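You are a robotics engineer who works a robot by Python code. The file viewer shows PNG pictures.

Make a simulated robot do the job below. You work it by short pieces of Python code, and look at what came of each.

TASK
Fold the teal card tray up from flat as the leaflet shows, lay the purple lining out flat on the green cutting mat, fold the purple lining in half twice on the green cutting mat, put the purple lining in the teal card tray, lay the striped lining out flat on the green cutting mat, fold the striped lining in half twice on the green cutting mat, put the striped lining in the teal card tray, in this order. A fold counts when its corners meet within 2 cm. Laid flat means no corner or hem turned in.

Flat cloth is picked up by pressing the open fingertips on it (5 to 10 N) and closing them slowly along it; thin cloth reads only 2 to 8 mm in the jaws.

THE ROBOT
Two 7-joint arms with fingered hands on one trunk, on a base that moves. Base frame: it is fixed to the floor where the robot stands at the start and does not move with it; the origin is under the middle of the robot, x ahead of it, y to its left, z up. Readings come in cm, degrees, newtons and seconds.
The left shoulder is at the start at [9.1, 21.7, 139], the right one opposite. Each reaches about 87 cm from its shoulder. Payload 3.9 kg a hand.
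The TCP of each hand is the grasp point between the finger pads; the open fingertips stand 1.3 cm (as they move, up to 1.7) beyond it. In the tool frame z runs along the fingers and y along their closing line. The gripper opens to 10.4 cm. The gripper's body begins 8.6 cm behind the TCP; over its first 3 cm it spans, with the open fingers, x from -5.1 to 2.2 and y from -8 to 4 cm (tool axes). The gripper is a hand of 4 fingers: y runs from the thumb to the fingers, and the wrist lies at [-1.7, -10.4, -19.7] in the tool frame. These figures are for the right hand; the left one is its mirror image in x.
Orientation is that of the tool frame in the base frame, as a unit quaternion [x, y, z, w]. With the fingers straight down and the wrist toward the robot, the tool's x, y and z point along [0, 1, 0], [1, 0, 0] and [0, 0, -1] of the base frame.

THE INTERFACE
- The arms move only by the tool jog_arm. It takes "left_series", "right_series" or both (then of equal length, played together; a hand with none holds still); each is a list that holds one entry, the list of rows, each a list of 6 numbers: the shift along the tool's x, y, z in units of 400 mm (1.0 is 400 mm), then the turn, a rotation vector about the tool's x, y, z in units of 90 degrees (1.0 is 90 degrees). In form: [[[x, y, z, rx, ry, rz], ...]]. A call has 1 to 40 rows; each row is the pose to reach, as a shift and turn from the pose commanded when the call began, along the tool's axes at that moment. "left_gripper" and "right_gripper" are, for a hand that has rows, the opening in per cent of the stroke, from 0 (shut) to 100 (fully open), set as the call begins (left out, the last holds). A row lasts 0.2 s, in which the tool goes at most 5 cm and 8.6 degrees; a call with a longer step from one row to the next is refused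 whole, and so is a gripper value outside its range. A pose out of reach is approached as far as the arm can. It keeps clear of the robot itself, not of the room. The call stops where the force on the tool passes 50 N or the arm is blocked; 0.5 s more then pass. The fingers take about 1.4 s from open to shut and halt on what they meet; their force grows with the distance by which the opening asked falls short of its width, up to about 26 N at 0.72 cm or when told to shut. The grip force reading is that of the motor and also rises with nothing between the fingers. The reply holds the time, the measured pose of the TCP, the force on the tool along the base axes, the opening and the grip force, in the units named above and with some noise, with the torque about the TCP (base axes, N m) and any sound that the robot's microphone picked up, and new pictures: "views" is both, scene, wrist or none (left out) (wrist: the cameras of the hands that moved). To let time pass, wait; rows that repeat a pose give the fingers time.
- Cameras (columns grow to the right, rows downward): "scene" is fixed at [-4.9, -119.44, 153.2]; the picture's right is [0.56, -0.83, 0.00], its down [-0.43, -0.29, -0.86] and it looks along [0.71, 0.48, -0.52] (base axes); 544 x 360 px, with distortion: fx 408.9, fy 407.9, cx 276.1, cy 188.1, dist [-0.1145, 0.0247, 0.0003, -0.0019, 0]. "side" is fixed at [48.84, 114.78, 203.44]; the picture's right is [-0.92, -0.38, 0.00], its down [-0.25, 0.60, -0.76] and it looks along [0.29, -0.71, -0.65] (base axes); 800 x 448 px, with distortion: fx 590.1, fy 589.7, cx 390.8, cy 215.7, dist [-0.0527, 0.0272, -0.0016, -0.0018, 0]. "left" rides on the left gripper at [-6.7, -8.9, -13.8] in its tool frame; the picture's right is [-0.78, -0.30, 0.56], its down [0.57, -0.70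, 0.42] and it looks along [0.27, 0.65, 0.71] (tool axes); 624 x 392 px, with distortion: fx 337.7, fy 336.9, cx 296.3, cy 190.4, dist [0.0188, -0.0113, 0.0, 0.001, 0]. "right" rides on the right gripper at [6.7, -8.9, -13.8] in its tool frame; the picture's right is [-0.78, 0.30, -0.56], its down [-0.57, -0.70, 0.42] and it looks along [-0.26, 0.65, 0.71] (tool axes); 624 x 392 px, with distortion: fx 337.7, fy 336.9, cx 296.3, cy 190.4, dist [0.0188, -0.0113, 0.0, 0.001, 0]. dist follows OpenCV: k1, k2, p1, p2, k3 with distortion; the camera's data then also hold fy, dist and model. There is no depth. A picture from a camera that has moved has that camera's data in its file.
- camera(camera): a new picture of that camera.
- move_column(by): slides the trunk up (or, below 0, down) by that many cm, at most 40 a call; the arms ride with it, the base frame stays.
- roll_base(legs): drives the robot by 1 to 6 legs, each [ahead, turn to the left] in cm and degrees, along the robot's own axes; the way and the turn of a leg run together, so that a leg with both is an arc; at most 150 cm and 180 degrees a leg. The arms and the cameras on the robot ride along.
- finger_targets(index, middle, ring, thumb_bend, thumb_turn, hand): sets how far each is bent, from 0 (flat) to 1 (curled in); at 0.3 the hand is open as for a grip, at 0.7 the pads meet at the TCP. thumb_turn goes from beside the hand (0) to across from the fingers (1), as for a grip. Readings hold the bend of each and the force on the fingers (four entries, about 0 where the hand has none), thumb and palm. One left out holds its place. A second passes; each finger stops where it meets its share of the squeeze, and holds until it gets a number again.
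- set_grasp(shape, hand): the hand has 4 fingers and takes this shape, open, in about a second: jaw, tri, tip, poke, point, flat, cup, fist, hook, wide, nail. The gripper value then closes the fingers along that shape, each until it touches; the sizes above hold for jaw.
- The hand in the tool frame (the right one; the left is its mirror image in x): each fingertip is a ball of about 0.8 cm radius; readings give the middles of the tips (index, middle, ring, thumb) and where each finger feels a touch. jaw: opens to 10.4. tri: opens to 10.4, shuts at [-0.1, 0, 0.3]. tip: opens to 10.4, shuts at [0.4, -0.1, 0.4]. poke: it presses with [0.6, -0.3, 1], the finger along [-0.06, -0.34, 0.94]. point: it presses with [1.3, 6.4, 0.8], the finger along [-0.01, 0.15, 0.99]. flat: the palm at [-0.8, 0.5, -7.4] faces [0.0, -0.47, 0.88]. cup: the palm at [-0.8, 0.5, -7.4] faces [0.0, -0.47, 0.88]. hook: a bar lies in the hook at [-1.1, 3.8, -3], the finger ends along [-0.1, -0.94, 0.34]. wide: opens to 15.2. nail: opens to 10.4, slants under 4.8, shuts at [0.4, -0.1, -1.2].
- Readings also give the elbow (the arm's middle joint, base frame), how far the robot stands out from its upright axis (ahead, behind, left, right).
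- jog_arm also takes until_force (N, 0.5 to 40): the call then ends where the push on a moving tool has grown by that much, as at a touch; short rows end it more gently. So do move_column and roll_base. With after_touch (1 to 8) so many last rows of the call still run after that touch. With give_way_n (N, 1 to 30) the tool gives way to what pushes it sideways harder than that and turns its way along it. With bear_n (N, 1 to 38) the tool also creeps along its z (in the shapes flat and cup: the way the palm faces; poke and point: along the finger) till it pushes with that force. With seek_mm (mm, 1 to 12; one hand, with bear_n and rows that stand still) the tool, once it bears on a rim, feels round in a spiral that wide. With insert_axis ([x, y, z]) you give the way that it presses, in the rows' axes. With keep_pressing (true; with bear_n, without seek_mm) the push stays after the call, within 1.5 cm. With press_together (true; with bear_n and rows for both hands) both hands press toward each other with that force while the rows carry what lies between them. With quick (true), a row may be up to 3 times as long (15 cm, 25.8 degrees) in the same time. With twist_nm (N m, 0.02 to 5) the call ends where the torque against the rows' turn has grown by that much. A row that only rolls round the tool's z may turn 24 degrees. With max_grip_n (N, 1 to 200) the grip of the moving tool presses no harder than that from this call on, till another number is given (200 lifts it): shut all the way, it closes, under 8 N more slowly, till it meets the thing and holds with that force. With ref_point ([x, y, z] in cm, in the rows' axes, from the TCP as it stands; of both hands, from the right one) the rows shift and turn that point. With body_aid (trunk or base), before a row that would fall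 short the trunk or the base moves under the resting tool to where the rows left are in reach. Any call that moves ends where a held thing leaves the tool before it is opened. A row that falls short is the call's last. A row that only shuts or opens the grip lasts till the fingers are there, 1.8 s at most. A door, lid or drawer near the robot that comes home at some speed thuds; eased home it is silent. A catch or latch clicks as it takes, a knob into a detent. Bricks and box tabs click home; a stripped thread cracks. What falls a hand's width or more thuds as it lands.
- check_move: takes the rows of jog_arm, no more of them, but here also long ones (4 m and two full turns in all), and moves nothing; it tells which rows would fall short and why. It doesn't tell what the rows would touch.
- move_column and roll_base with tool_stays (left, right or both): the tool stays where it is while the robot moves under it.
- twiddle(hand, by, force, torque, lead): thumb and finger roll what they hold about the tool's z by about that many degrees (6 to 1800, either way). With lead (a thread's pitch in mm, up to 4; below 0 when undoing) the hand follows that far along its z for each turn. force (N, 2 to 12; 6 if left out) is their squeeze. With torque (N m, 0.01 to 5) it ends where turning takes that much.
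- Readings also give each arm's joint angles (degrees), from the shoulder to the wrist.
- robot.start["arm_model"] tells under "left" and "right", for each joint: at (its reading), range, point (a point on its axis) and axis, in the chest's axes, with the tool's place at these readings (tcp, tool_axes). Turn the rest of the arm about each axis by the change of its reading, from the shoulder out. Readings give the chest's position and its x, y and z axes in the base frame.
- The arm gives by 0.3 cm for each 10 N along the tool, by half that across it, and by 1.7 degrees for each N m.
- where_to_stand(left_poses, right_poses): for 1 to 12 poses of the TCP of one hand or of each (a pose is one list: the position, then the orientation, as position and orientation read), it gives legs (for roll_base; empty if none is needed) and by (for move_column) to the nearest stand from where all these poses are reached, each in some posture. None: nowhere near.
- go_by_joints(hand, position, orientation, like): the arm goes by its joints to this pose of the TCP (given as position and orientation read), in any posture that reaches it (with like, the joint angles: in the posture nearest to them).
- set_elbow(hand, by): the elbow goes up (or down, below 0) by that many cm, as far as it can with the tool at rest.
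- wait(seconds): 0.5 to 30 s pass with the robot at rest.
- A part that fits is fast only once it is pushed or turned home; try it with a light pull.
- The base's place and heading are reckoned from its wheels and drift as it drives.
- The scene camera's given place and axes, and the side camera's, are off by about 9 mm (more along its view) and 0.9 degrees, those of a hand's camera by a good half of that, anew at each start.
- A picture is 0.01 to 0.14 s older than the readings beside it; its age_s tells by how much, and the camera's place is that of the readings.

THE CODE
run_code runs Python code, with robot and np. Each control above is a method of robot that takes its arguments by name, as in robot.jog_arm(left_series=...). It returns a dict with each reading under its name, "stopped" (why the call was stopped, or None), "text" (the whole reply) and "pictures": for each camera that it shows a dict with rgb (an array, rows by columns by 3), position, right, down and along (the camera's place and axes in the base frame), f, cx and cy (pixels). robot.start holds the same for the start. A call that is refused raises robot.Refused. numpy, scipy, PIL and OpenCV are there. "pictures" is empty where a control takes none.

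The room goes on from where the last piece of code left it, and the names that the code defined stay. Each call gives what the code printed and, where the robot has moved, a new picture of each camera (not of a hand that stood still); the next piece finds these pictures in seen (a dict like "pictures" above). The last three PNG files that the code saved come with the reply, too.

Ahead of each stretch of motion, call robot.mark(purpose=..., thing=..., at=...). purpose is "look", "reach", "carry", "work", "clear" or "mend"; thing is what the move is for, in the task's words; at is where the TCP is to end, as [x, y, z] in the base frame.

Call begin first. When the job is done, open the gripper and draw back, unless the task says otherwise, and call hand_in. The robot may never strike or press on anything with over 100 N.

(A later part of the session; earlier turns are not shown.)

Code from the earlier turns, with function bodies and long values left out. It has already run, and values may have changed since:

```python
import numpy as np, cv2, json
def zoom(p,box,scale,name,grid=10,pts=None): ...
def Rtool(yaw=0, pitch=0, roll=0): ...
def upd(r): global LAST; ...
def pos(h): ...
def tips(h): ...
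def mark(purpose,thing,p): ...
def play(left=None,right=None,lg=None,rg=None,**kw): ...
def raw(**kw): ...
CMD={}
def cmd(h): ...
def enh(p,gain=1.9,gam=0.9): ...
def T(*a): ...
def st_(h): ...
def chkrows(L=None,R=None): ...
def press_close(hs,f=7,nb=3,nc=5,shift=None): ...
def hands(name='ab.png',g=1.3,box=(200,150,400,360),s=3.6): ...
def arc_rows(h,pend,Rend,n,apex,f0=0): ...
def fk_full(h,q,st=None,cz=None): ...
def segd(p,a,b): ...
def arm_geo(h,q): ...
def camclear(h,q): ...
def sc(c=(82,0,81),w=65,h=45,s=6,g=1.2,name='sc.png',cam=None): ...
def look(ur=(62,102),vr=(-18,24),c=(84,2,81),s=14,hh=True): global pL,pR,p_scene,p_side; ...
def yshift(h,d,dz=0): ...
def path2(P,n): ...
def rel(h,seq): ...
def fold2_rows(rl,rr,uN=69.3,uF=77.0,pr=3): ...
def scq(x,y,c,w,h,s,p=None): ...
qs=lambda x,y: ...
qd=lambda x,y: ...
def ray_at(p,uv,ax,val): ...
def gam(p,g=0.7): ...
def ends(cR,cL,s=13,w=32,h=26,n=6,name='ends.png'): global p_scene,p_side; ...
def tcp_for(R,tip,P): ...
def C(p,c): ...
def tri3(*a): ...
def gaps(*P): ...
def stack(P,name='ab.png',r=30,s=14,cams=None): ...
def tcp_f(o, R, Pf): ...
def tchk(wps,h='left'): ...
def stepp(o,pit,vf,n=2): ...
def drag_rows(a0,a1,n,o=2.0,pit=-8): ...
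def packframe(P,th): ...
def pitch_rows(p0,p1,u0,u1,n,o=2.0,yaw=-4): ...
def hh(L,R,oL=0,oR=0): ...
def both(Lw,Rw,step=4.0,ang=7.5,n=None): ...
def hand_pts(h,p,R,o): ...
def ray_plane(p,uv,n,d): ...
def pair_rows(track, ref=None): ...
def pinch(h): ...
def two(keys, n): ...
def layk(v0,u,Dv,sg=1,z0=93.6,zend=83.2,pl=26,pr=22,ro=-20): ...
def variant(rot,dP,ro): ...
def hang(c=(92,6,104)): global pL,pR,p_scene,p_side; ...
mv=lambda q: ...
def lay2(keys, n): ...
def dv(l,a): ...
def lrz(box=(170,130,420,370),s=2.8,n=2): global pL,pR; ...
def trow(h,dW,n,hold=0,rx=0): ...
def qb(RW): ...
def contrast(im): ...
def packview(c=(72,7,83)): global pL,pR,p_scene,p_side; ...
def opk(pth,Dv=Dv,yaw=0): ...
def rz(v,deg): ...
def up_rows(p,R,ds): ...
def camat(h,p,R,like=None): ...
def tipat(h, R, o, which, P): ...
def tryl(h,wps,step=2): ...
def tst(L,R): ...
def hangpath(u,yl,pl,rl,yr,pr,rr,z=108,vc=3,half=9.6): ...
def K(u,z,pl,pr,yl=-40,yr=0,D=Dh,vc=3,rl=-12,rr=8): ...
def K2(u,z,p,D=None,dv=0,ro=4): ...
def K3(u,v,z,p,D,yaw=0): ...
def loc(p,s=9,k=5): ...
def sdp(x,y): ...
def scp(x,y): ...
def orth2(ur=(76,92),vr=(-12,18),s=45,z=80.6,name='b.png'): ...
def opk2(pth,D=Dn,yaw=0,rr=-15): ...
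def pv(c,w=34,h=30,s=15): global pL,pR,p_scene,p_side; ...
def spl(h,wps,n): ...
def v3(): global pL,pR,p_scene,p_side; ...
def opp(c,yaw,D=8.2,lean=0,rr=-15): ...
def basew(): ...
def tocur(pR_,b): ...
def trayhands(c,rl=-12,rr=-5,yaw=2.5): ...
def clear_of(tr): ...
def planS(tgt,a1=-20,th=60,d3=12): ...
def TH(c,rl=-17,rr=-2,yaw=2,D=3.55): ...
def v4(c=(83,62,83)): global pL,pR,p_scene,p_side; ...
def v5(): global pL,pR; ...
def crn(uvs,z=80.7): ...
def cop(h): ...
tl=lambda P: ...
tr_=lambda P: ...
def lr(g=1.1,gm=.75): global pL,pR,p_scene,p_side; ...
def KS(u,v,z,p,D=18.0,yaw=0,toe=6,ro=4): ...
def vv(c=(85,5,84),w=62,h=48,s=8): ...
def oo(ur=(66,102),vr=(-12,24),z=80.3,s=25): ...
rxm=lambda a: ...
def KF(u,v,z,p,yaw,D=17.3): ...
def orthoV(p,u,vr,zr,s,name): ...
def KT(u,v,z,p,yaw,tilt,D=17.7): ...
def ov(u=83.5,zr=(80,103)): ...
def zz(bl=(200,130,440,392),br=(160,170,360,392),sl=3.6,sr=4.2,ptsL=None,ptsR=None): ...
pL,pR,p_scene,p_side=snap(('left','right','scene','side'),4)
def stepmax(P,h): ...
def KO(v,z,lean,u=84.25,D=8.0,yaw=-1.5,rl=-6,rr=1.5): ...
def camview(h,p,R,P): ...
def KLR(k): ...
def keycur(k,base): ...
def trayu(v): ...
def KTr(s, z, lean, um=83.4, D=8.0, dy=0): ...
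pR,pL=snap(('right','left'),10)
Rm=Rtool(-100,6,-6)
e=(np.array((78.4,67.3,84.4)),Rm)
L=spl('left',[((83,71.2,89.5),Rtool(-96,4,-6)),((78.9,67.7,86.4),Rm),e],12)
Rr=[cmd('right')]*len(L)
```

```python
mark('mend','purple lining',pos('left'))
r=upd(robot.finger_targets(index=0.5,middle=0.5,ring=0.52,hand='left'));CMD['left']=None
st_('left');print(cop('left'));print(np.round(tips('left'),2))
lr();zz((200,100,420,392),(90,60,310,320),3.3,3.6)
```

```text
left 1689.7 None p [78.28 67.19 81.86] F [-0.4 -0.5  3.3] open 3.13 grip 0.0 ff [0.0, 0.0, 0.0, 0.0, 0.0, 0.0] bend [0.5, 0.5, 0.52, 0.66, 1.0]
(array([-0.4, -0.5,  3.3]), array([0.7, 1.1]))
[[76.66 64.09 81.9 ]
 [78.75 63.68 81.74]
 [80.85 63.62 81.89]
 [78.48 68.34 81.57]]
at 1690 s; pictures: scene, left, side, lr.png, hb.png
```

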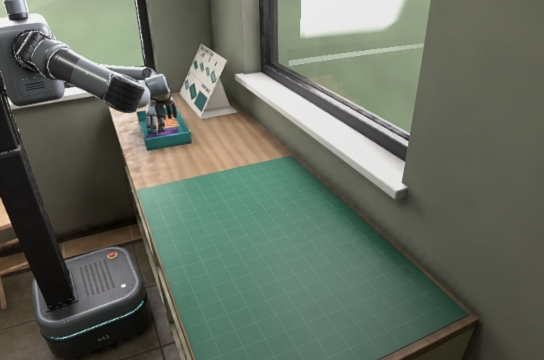

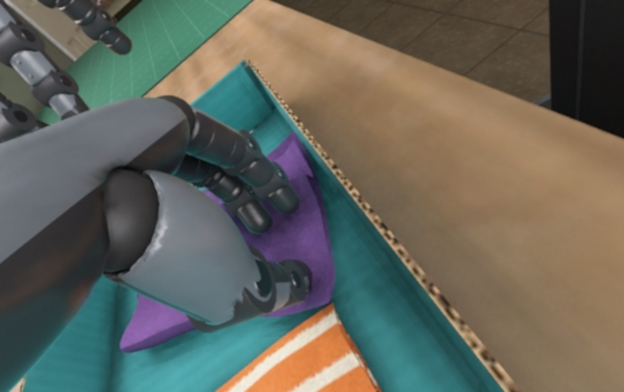

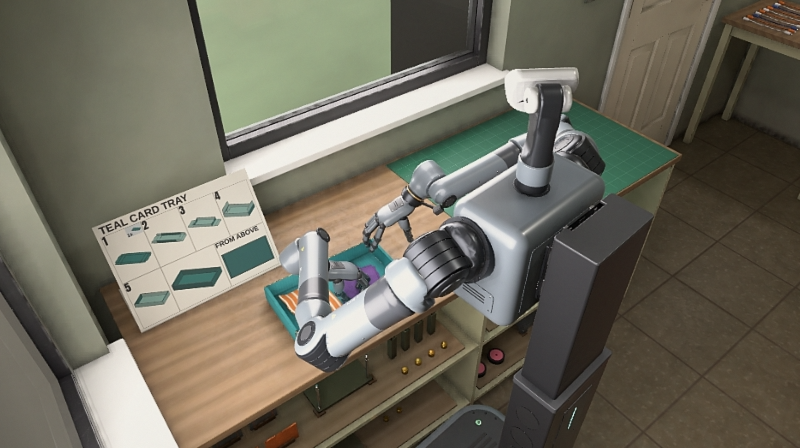

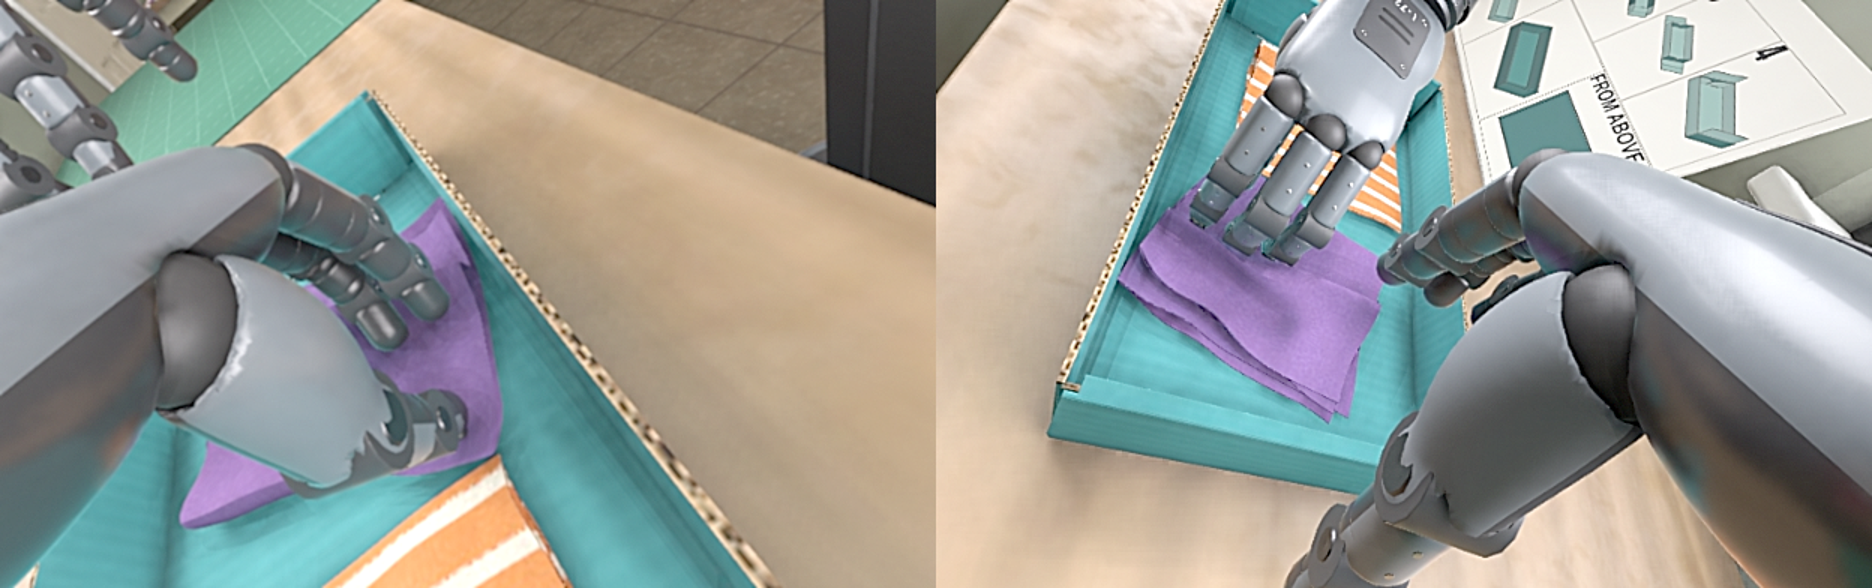

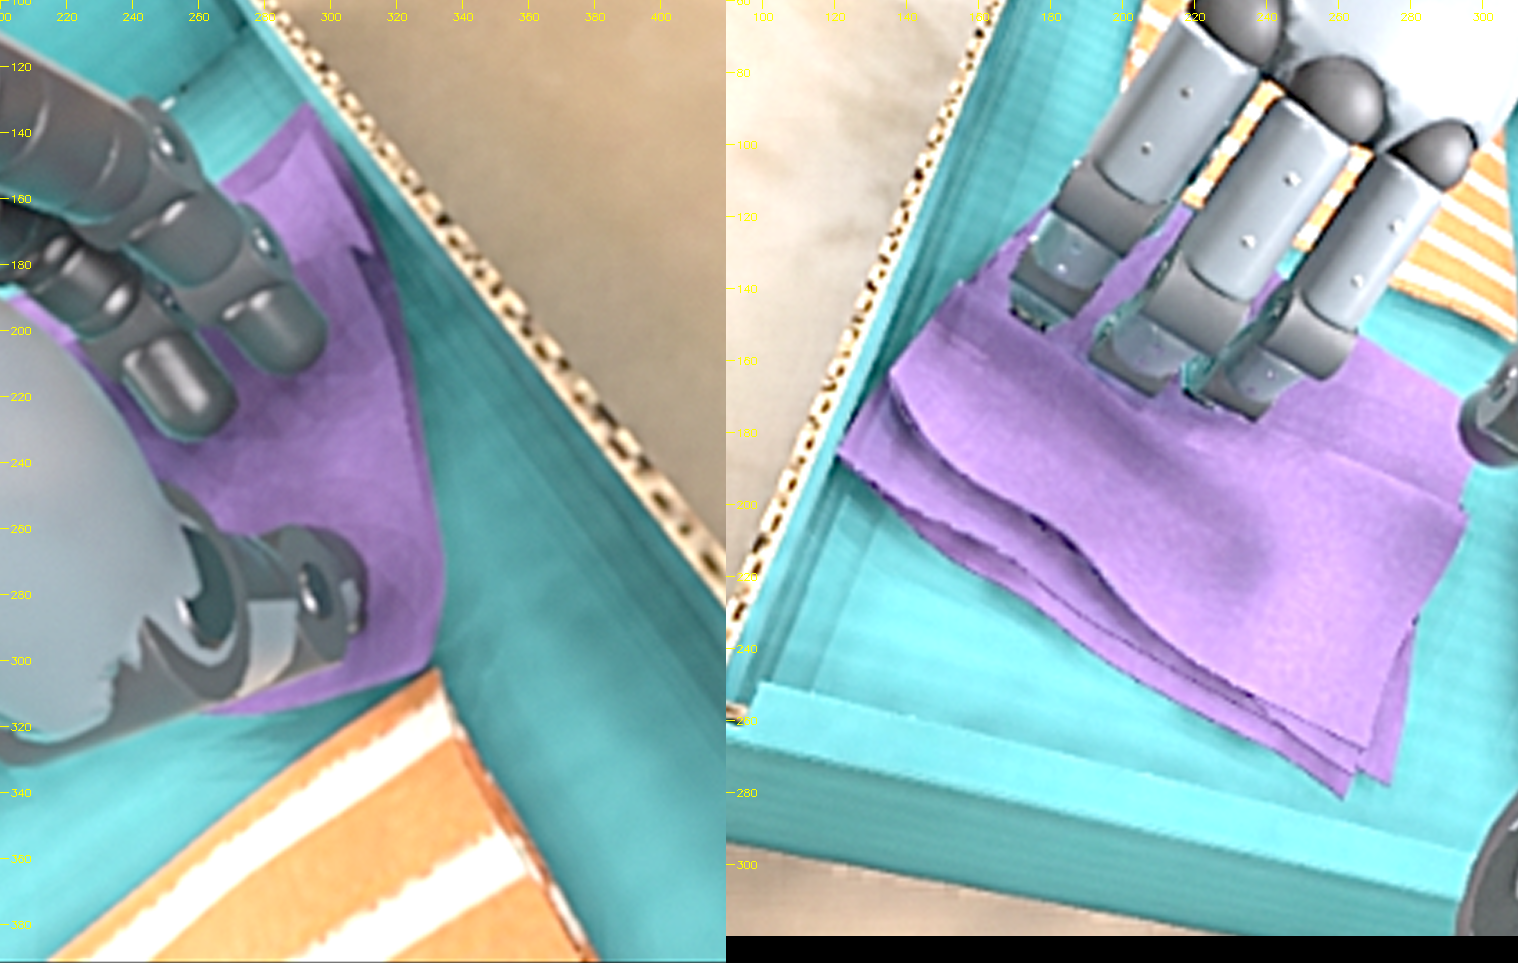

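```python
print('top nose',T((pL,(291.5,140.5)),(pR,(135.3,163))),'lower',T((pL,(293.5,131)),(pR,(120.5,186))),'kink',T((pL,(307,175)),(pR,(155,138))))
print('far spine',[ray_at(pL,(120,350),2,z) for z in (81,82,83)])
sc((82,64,82),w=26,h=18,s=18,g=1.2,name='sd.png',cam=p_side)
```

```text
top nose (array([74.2, 60.1, 82.1]), array([[ 0.5, -0.4],
       [ 0.6,  0.2]])) lower (array([73.7, 58.4, 81.4]), array([[-0.4,  0.3],
       [-0.6, -0.2]])) kink (array([74.9, 63.3, 81.7]), array([[-1.1,  0.8],
       [-1. , -0.4]]))
far spine [array([90.4, 64. , 81. ]), array([89.3, 65.1, 82. ]), array([88.1, 66.1, 83. ])]
at 1690 s; pictures: sd.png
```

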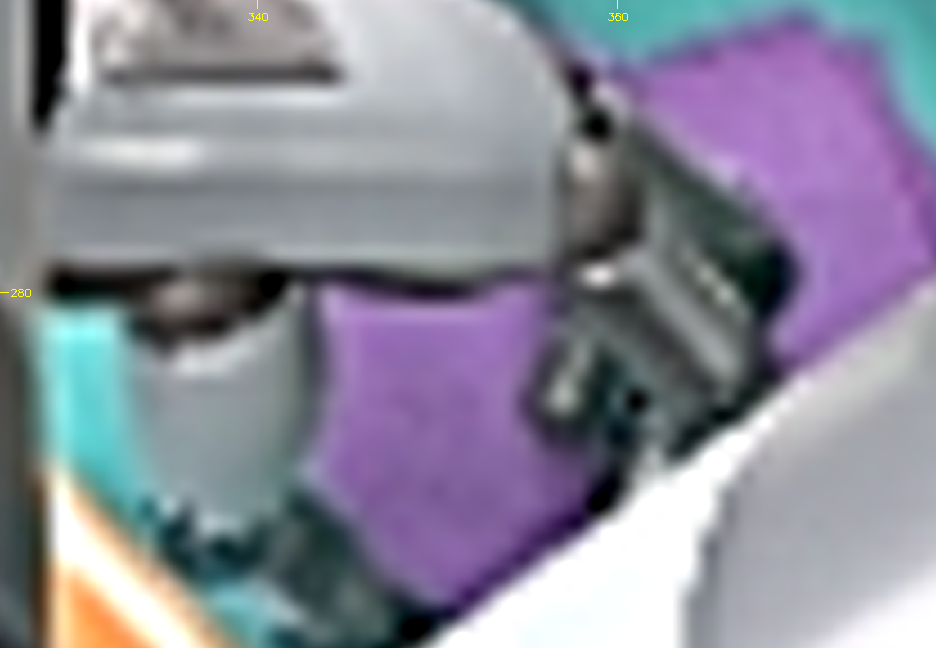

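```python
r=upd(robot.finger_targets(index=0.31,middle=0.31,ring=0.33,hand='left'));CMD['left']=None
st_('left');print(cop('left'));print(np.round(tips('left'),2))
lr();zz((200,100,420,392),(90,60,310,320),3.3,3.6)
```

```text
left 1691.0 None p [78.31 67.2  81.88] F [0.3 0.3 4.3] open 4.58 grip 0.0 ff [0.1, 0.1, 0.0, 0.0, 0.0, 0.1] bend [0.38, 0.31, 0.33, 0.67, 1.0]
(array([0.3, 0.3, 4.3]), array([-0.3,  0.1]))
[[76.35 62.6  82.02]
 [78.34 61.25 81.96]
 [80.63 61.07 81.99]
 [78.46 68.24 81.65]]
at 1691 s; pictures: scene, left, side, lr.png, hb.png
```

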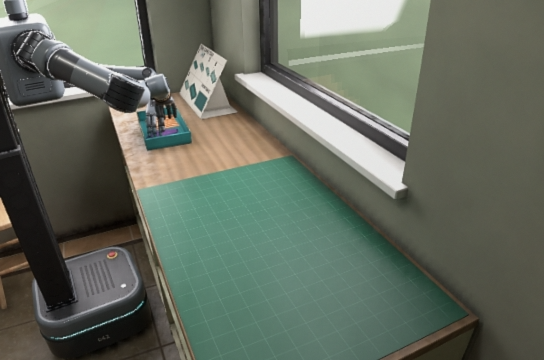

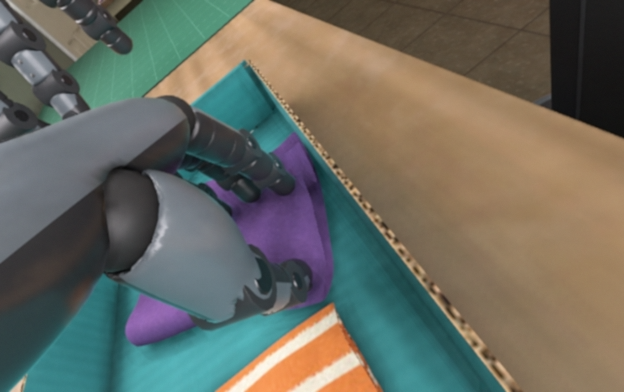

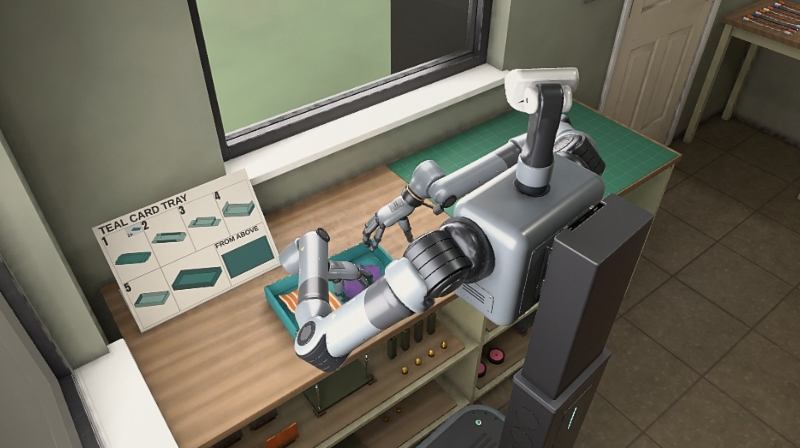

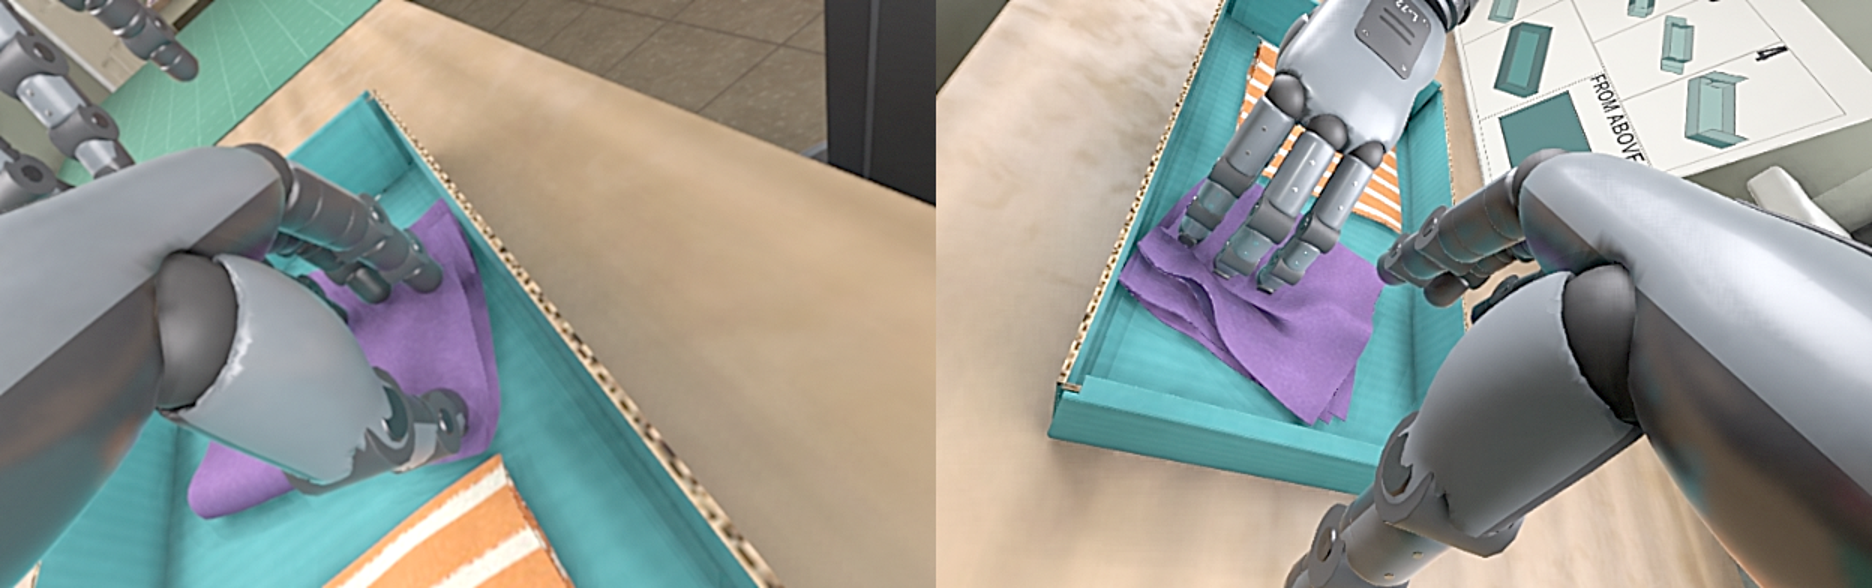

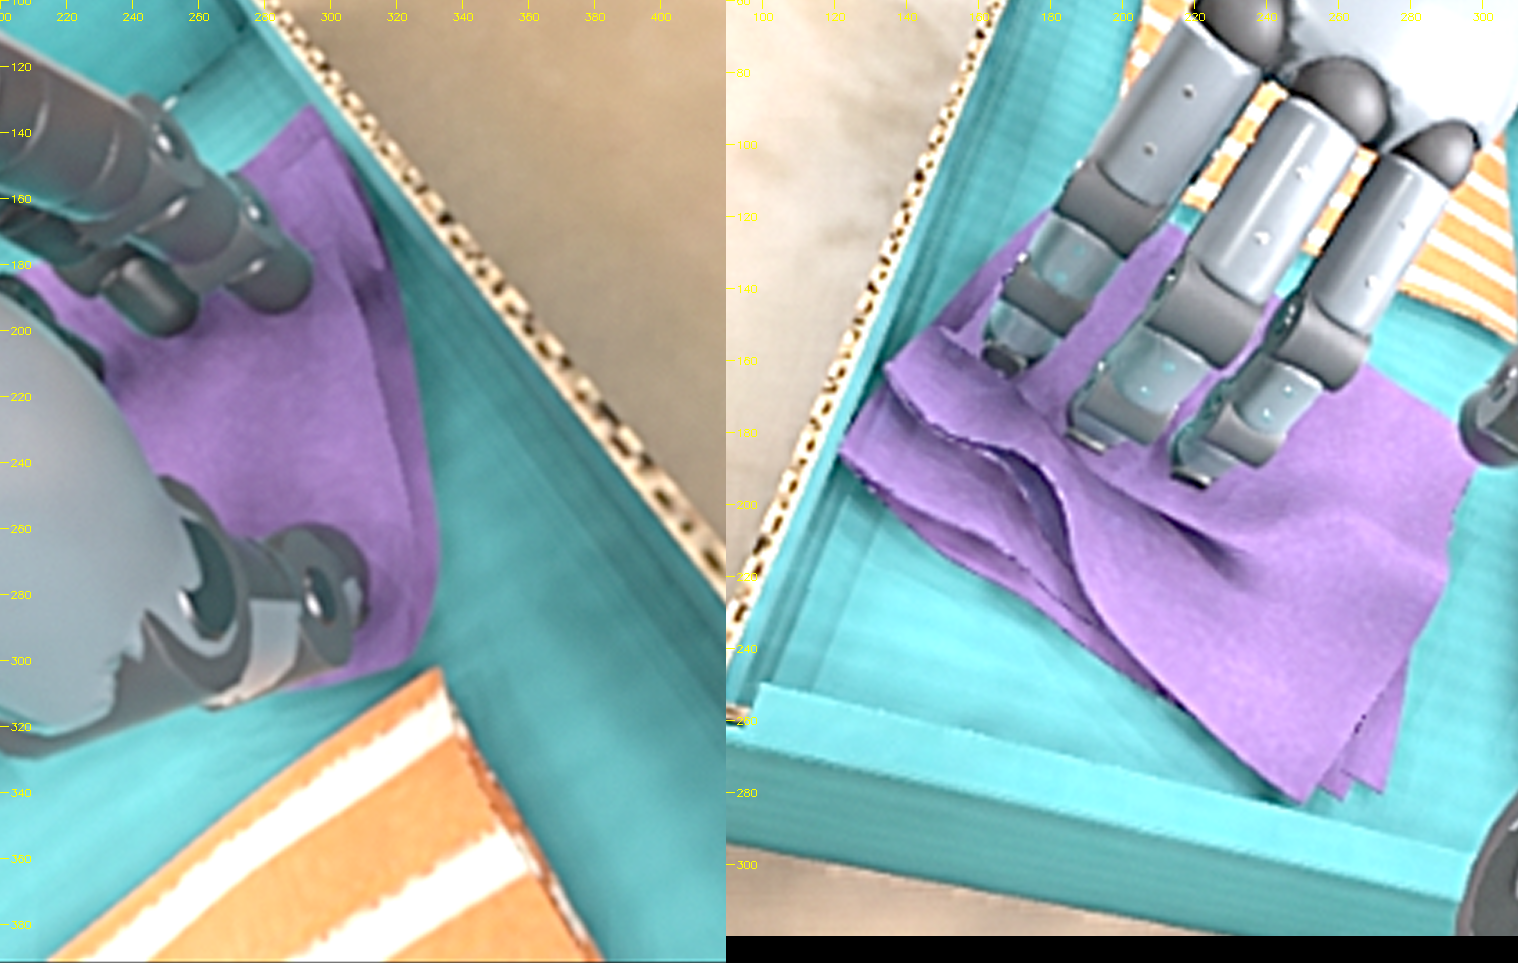

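```python
r=upd(robot.finger_targets(index=0.51,middle=0.49,ring=0.49,hand='left'));CMD['left']=None
st_('left');print(cop('left'));print(np.round(tips('left'),2))
lr();zz((100,100,420,392),(90,60,310,320),3.2,3.6)
```

```text
left 1692.3 None p [78.31 67.16 81.91] F [-0.7 -0.3  5.8] open 3.32 grip 0.0 ff [0.1, 0.0, 0.0, 0.0, 0.0, 0.1] bend [0.49, 0.48, 0.49, 0.67, 1.0]
(array([-0.7, -0.3,  5.8]), array([-0. ,  0.4]))
[[76.69 63.87 81.86]
 [78.7  63.4  81.83]
 [80.89 63.17 82.07]
 [78.5  68.24 81.6 ]]
at 1692 s; pictures: scene, left, side, lr.png, hb.png
```

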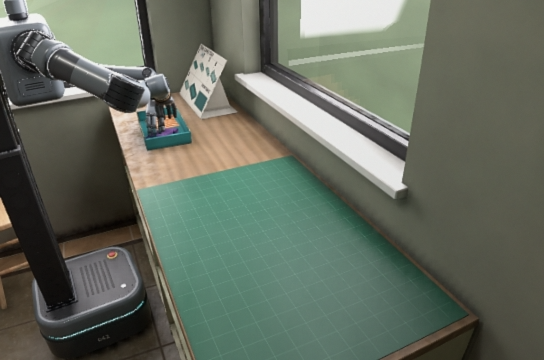

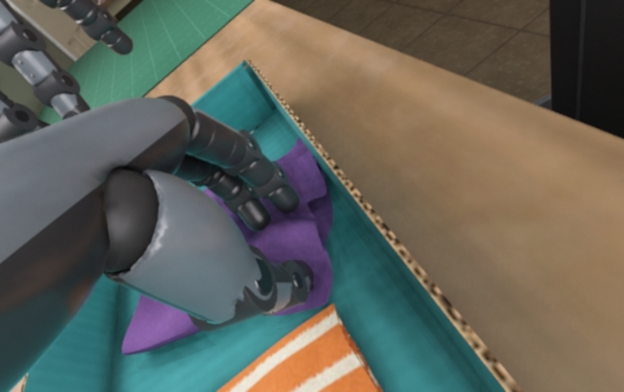

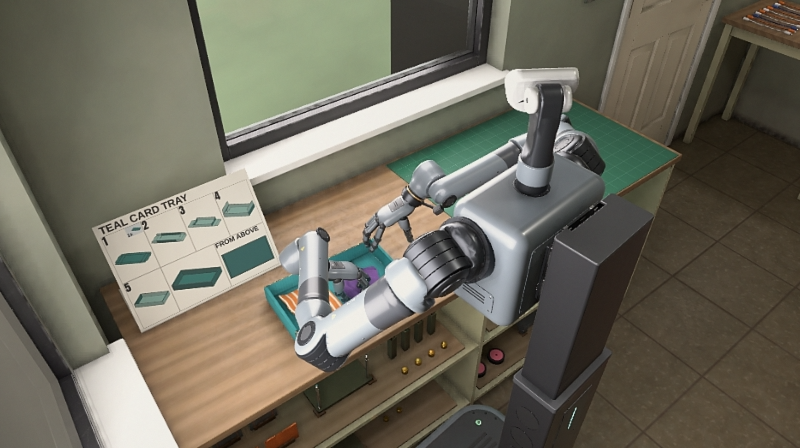

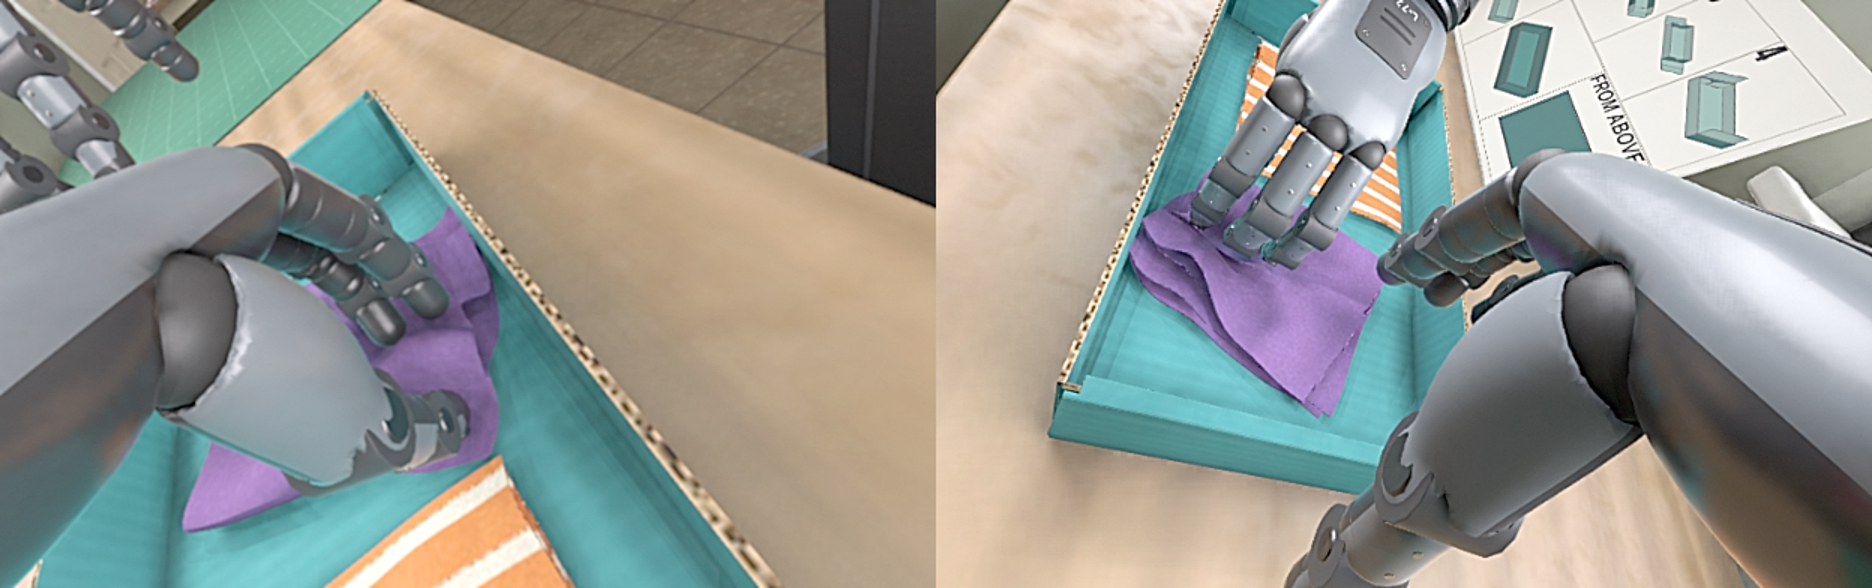

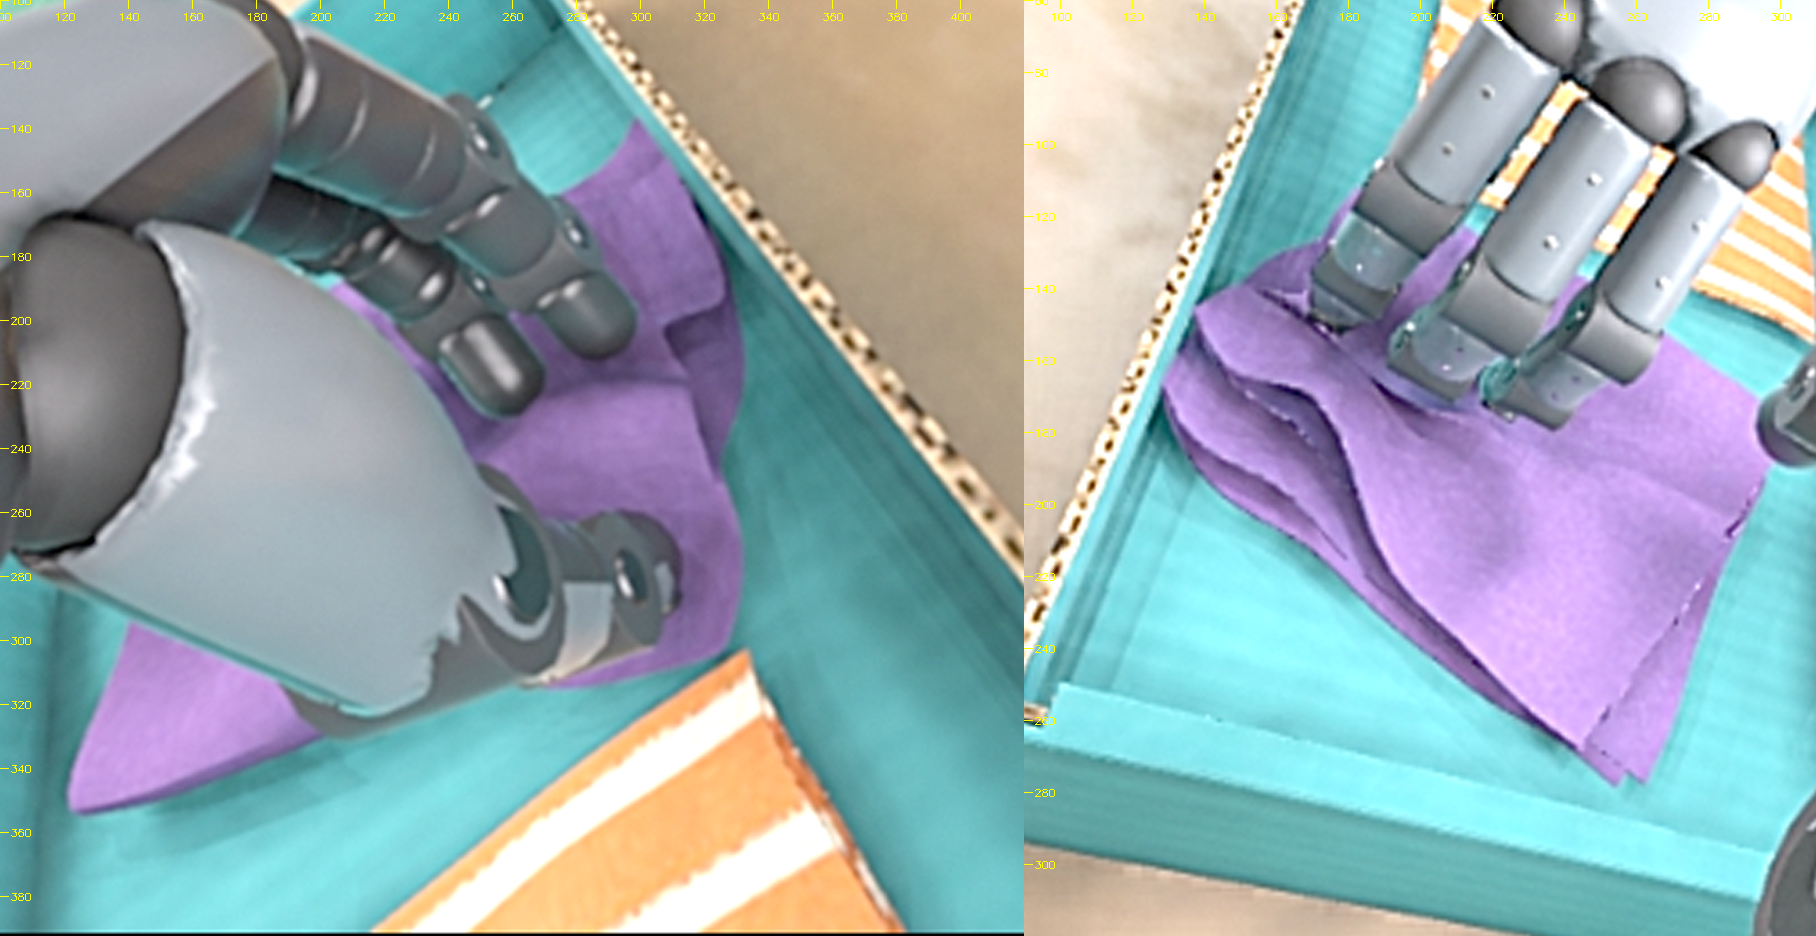

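```python
r=upd(robot.finger_targets(index=0.385,middle=0.36,ring=0.39,hand='left'));CMD['left']=None
st_('left');print(cop('left'));print(np.round(tips('left'),2))
lr();zz((100,100,420,392),(90,60,310,320),3.2,3.6)
```

```text
left 1693.3 None p [78.31 67.2  81.88] F [-1.   1.1  4.5] open 4.62 grip 0.0 ff [0.0, 0.0, 0.0, 0.0, 0.0, 0.0] bend [0.38, 0.36, 0.39, 0.67, 1.0]
(array([-1. ,  1.1,  4.5]), array([0.2, 0.9]))
[[76.41 62.71 82.1 ]
 [78.45 61.97 81.89]
 [80.82 61.88 82.03]
 [78.5  68.27 81.57]]
at 1693 s; pictures: scene, left, side, lr.png, hb.png
```

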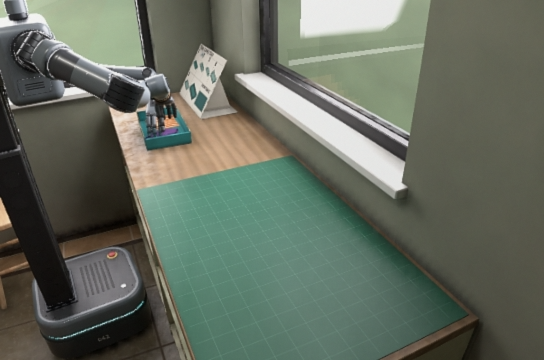

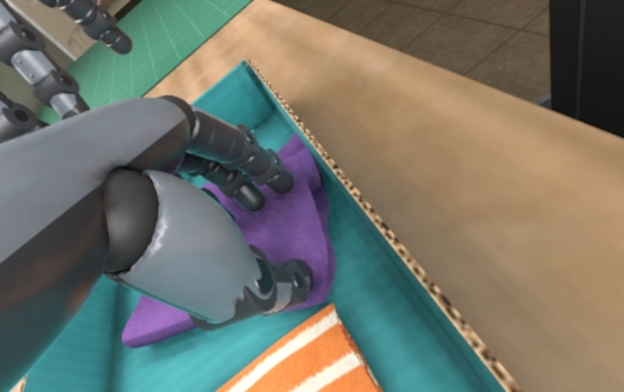

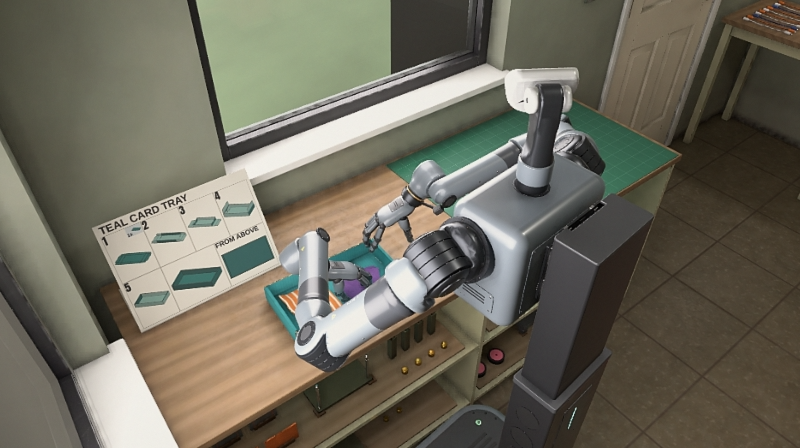

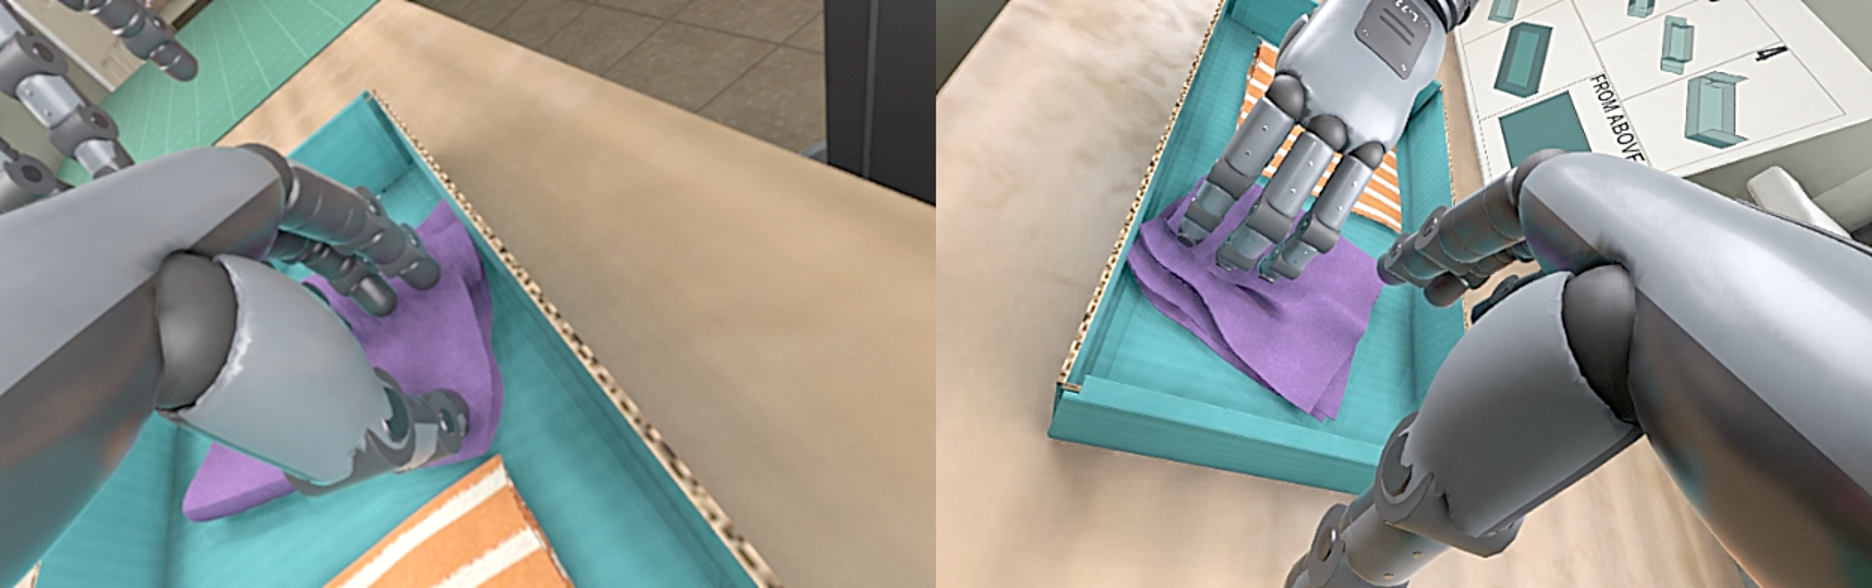

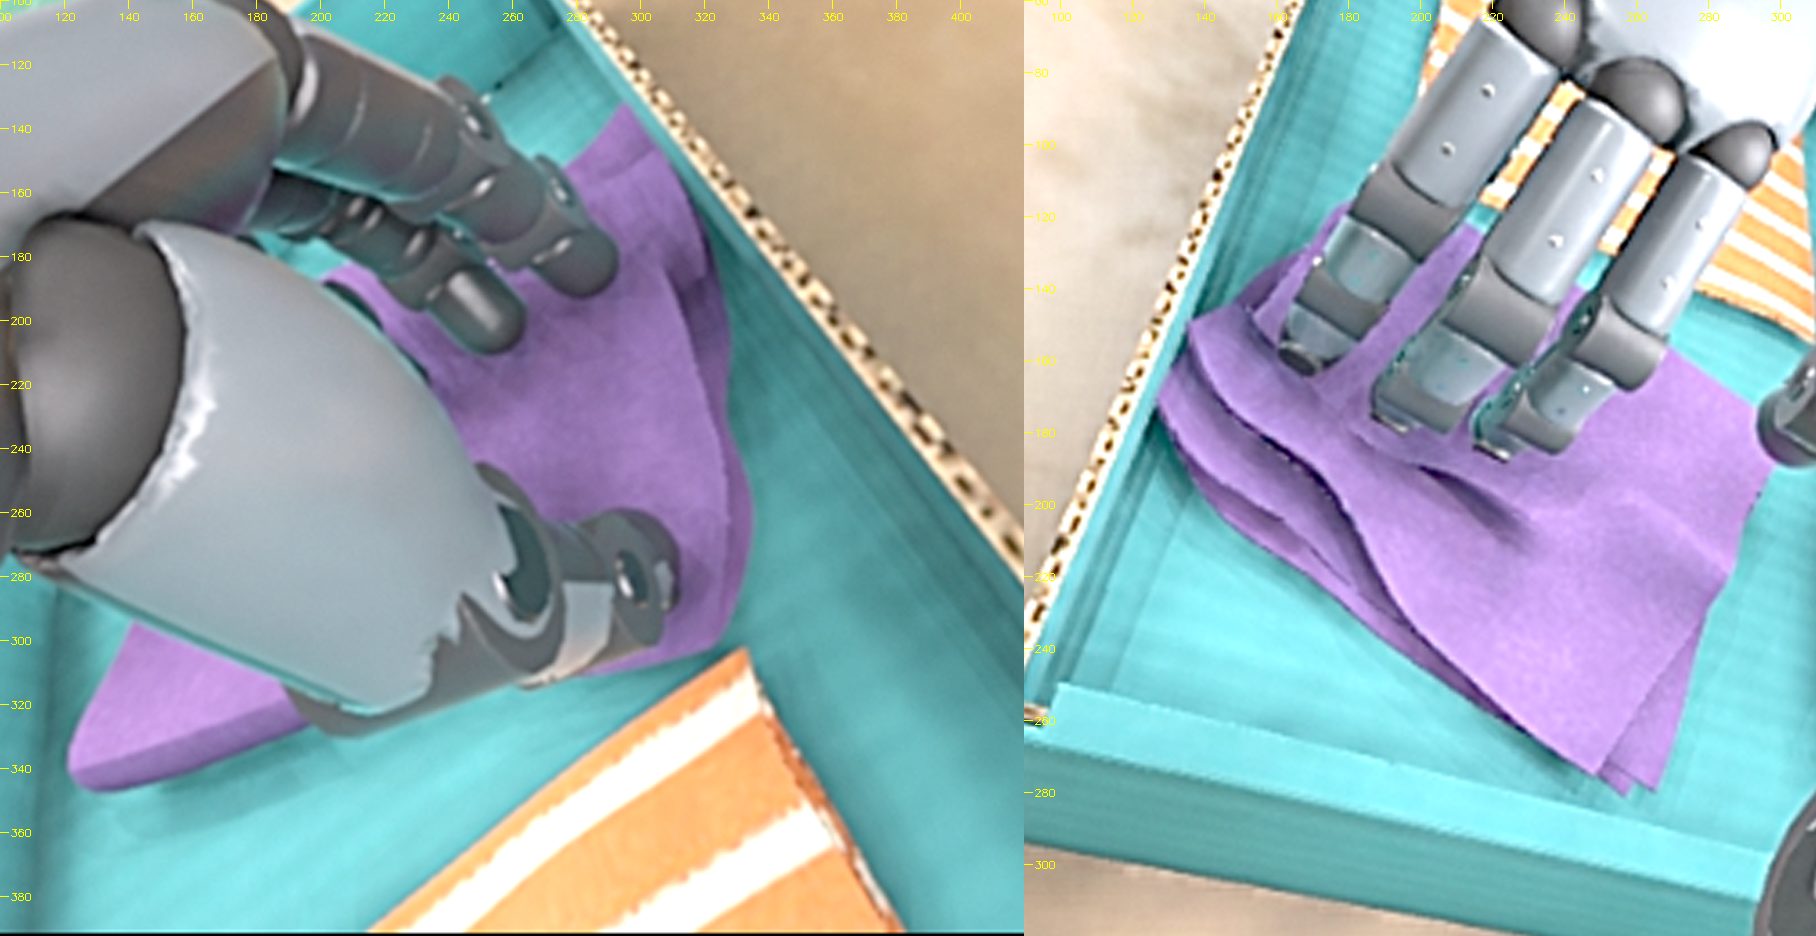

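```python
a,Ra=cmd('left')
L=[(a+np.array((0.05*z,0.1*z,z)),Ra) for z in (0.4,1.2,2.3,3.3,3.8)]
assert chkrows(L,None)
mark('clear','purple lining',L[-1][0])
play(L,None);st_('left')
lr();zz((100,100,420,392),(90,60,310,320),3.2,3.6)
```

```text
> stops so far: 3, the hardest at 80 N
  > stopped in row 4 (left hand): the held thing left the tool; the commanded pose is now the measured one
left 1694.5 stopped in row 4 (left hand): the held thing left the tool; the commanded pose is now the measured one p [78.31 67.29 83.26] F [ 0.4 -0.5  0.4] open 4.91 grip 0.0 ff [0.0, 0.1, 0.0, 0.0, 0.1, 0.1] bend [0.38, 0.36, 0.39, 0.66, 1.0]
at 1694 s; pictures: scene, left, side, lr.png, hb.png
```

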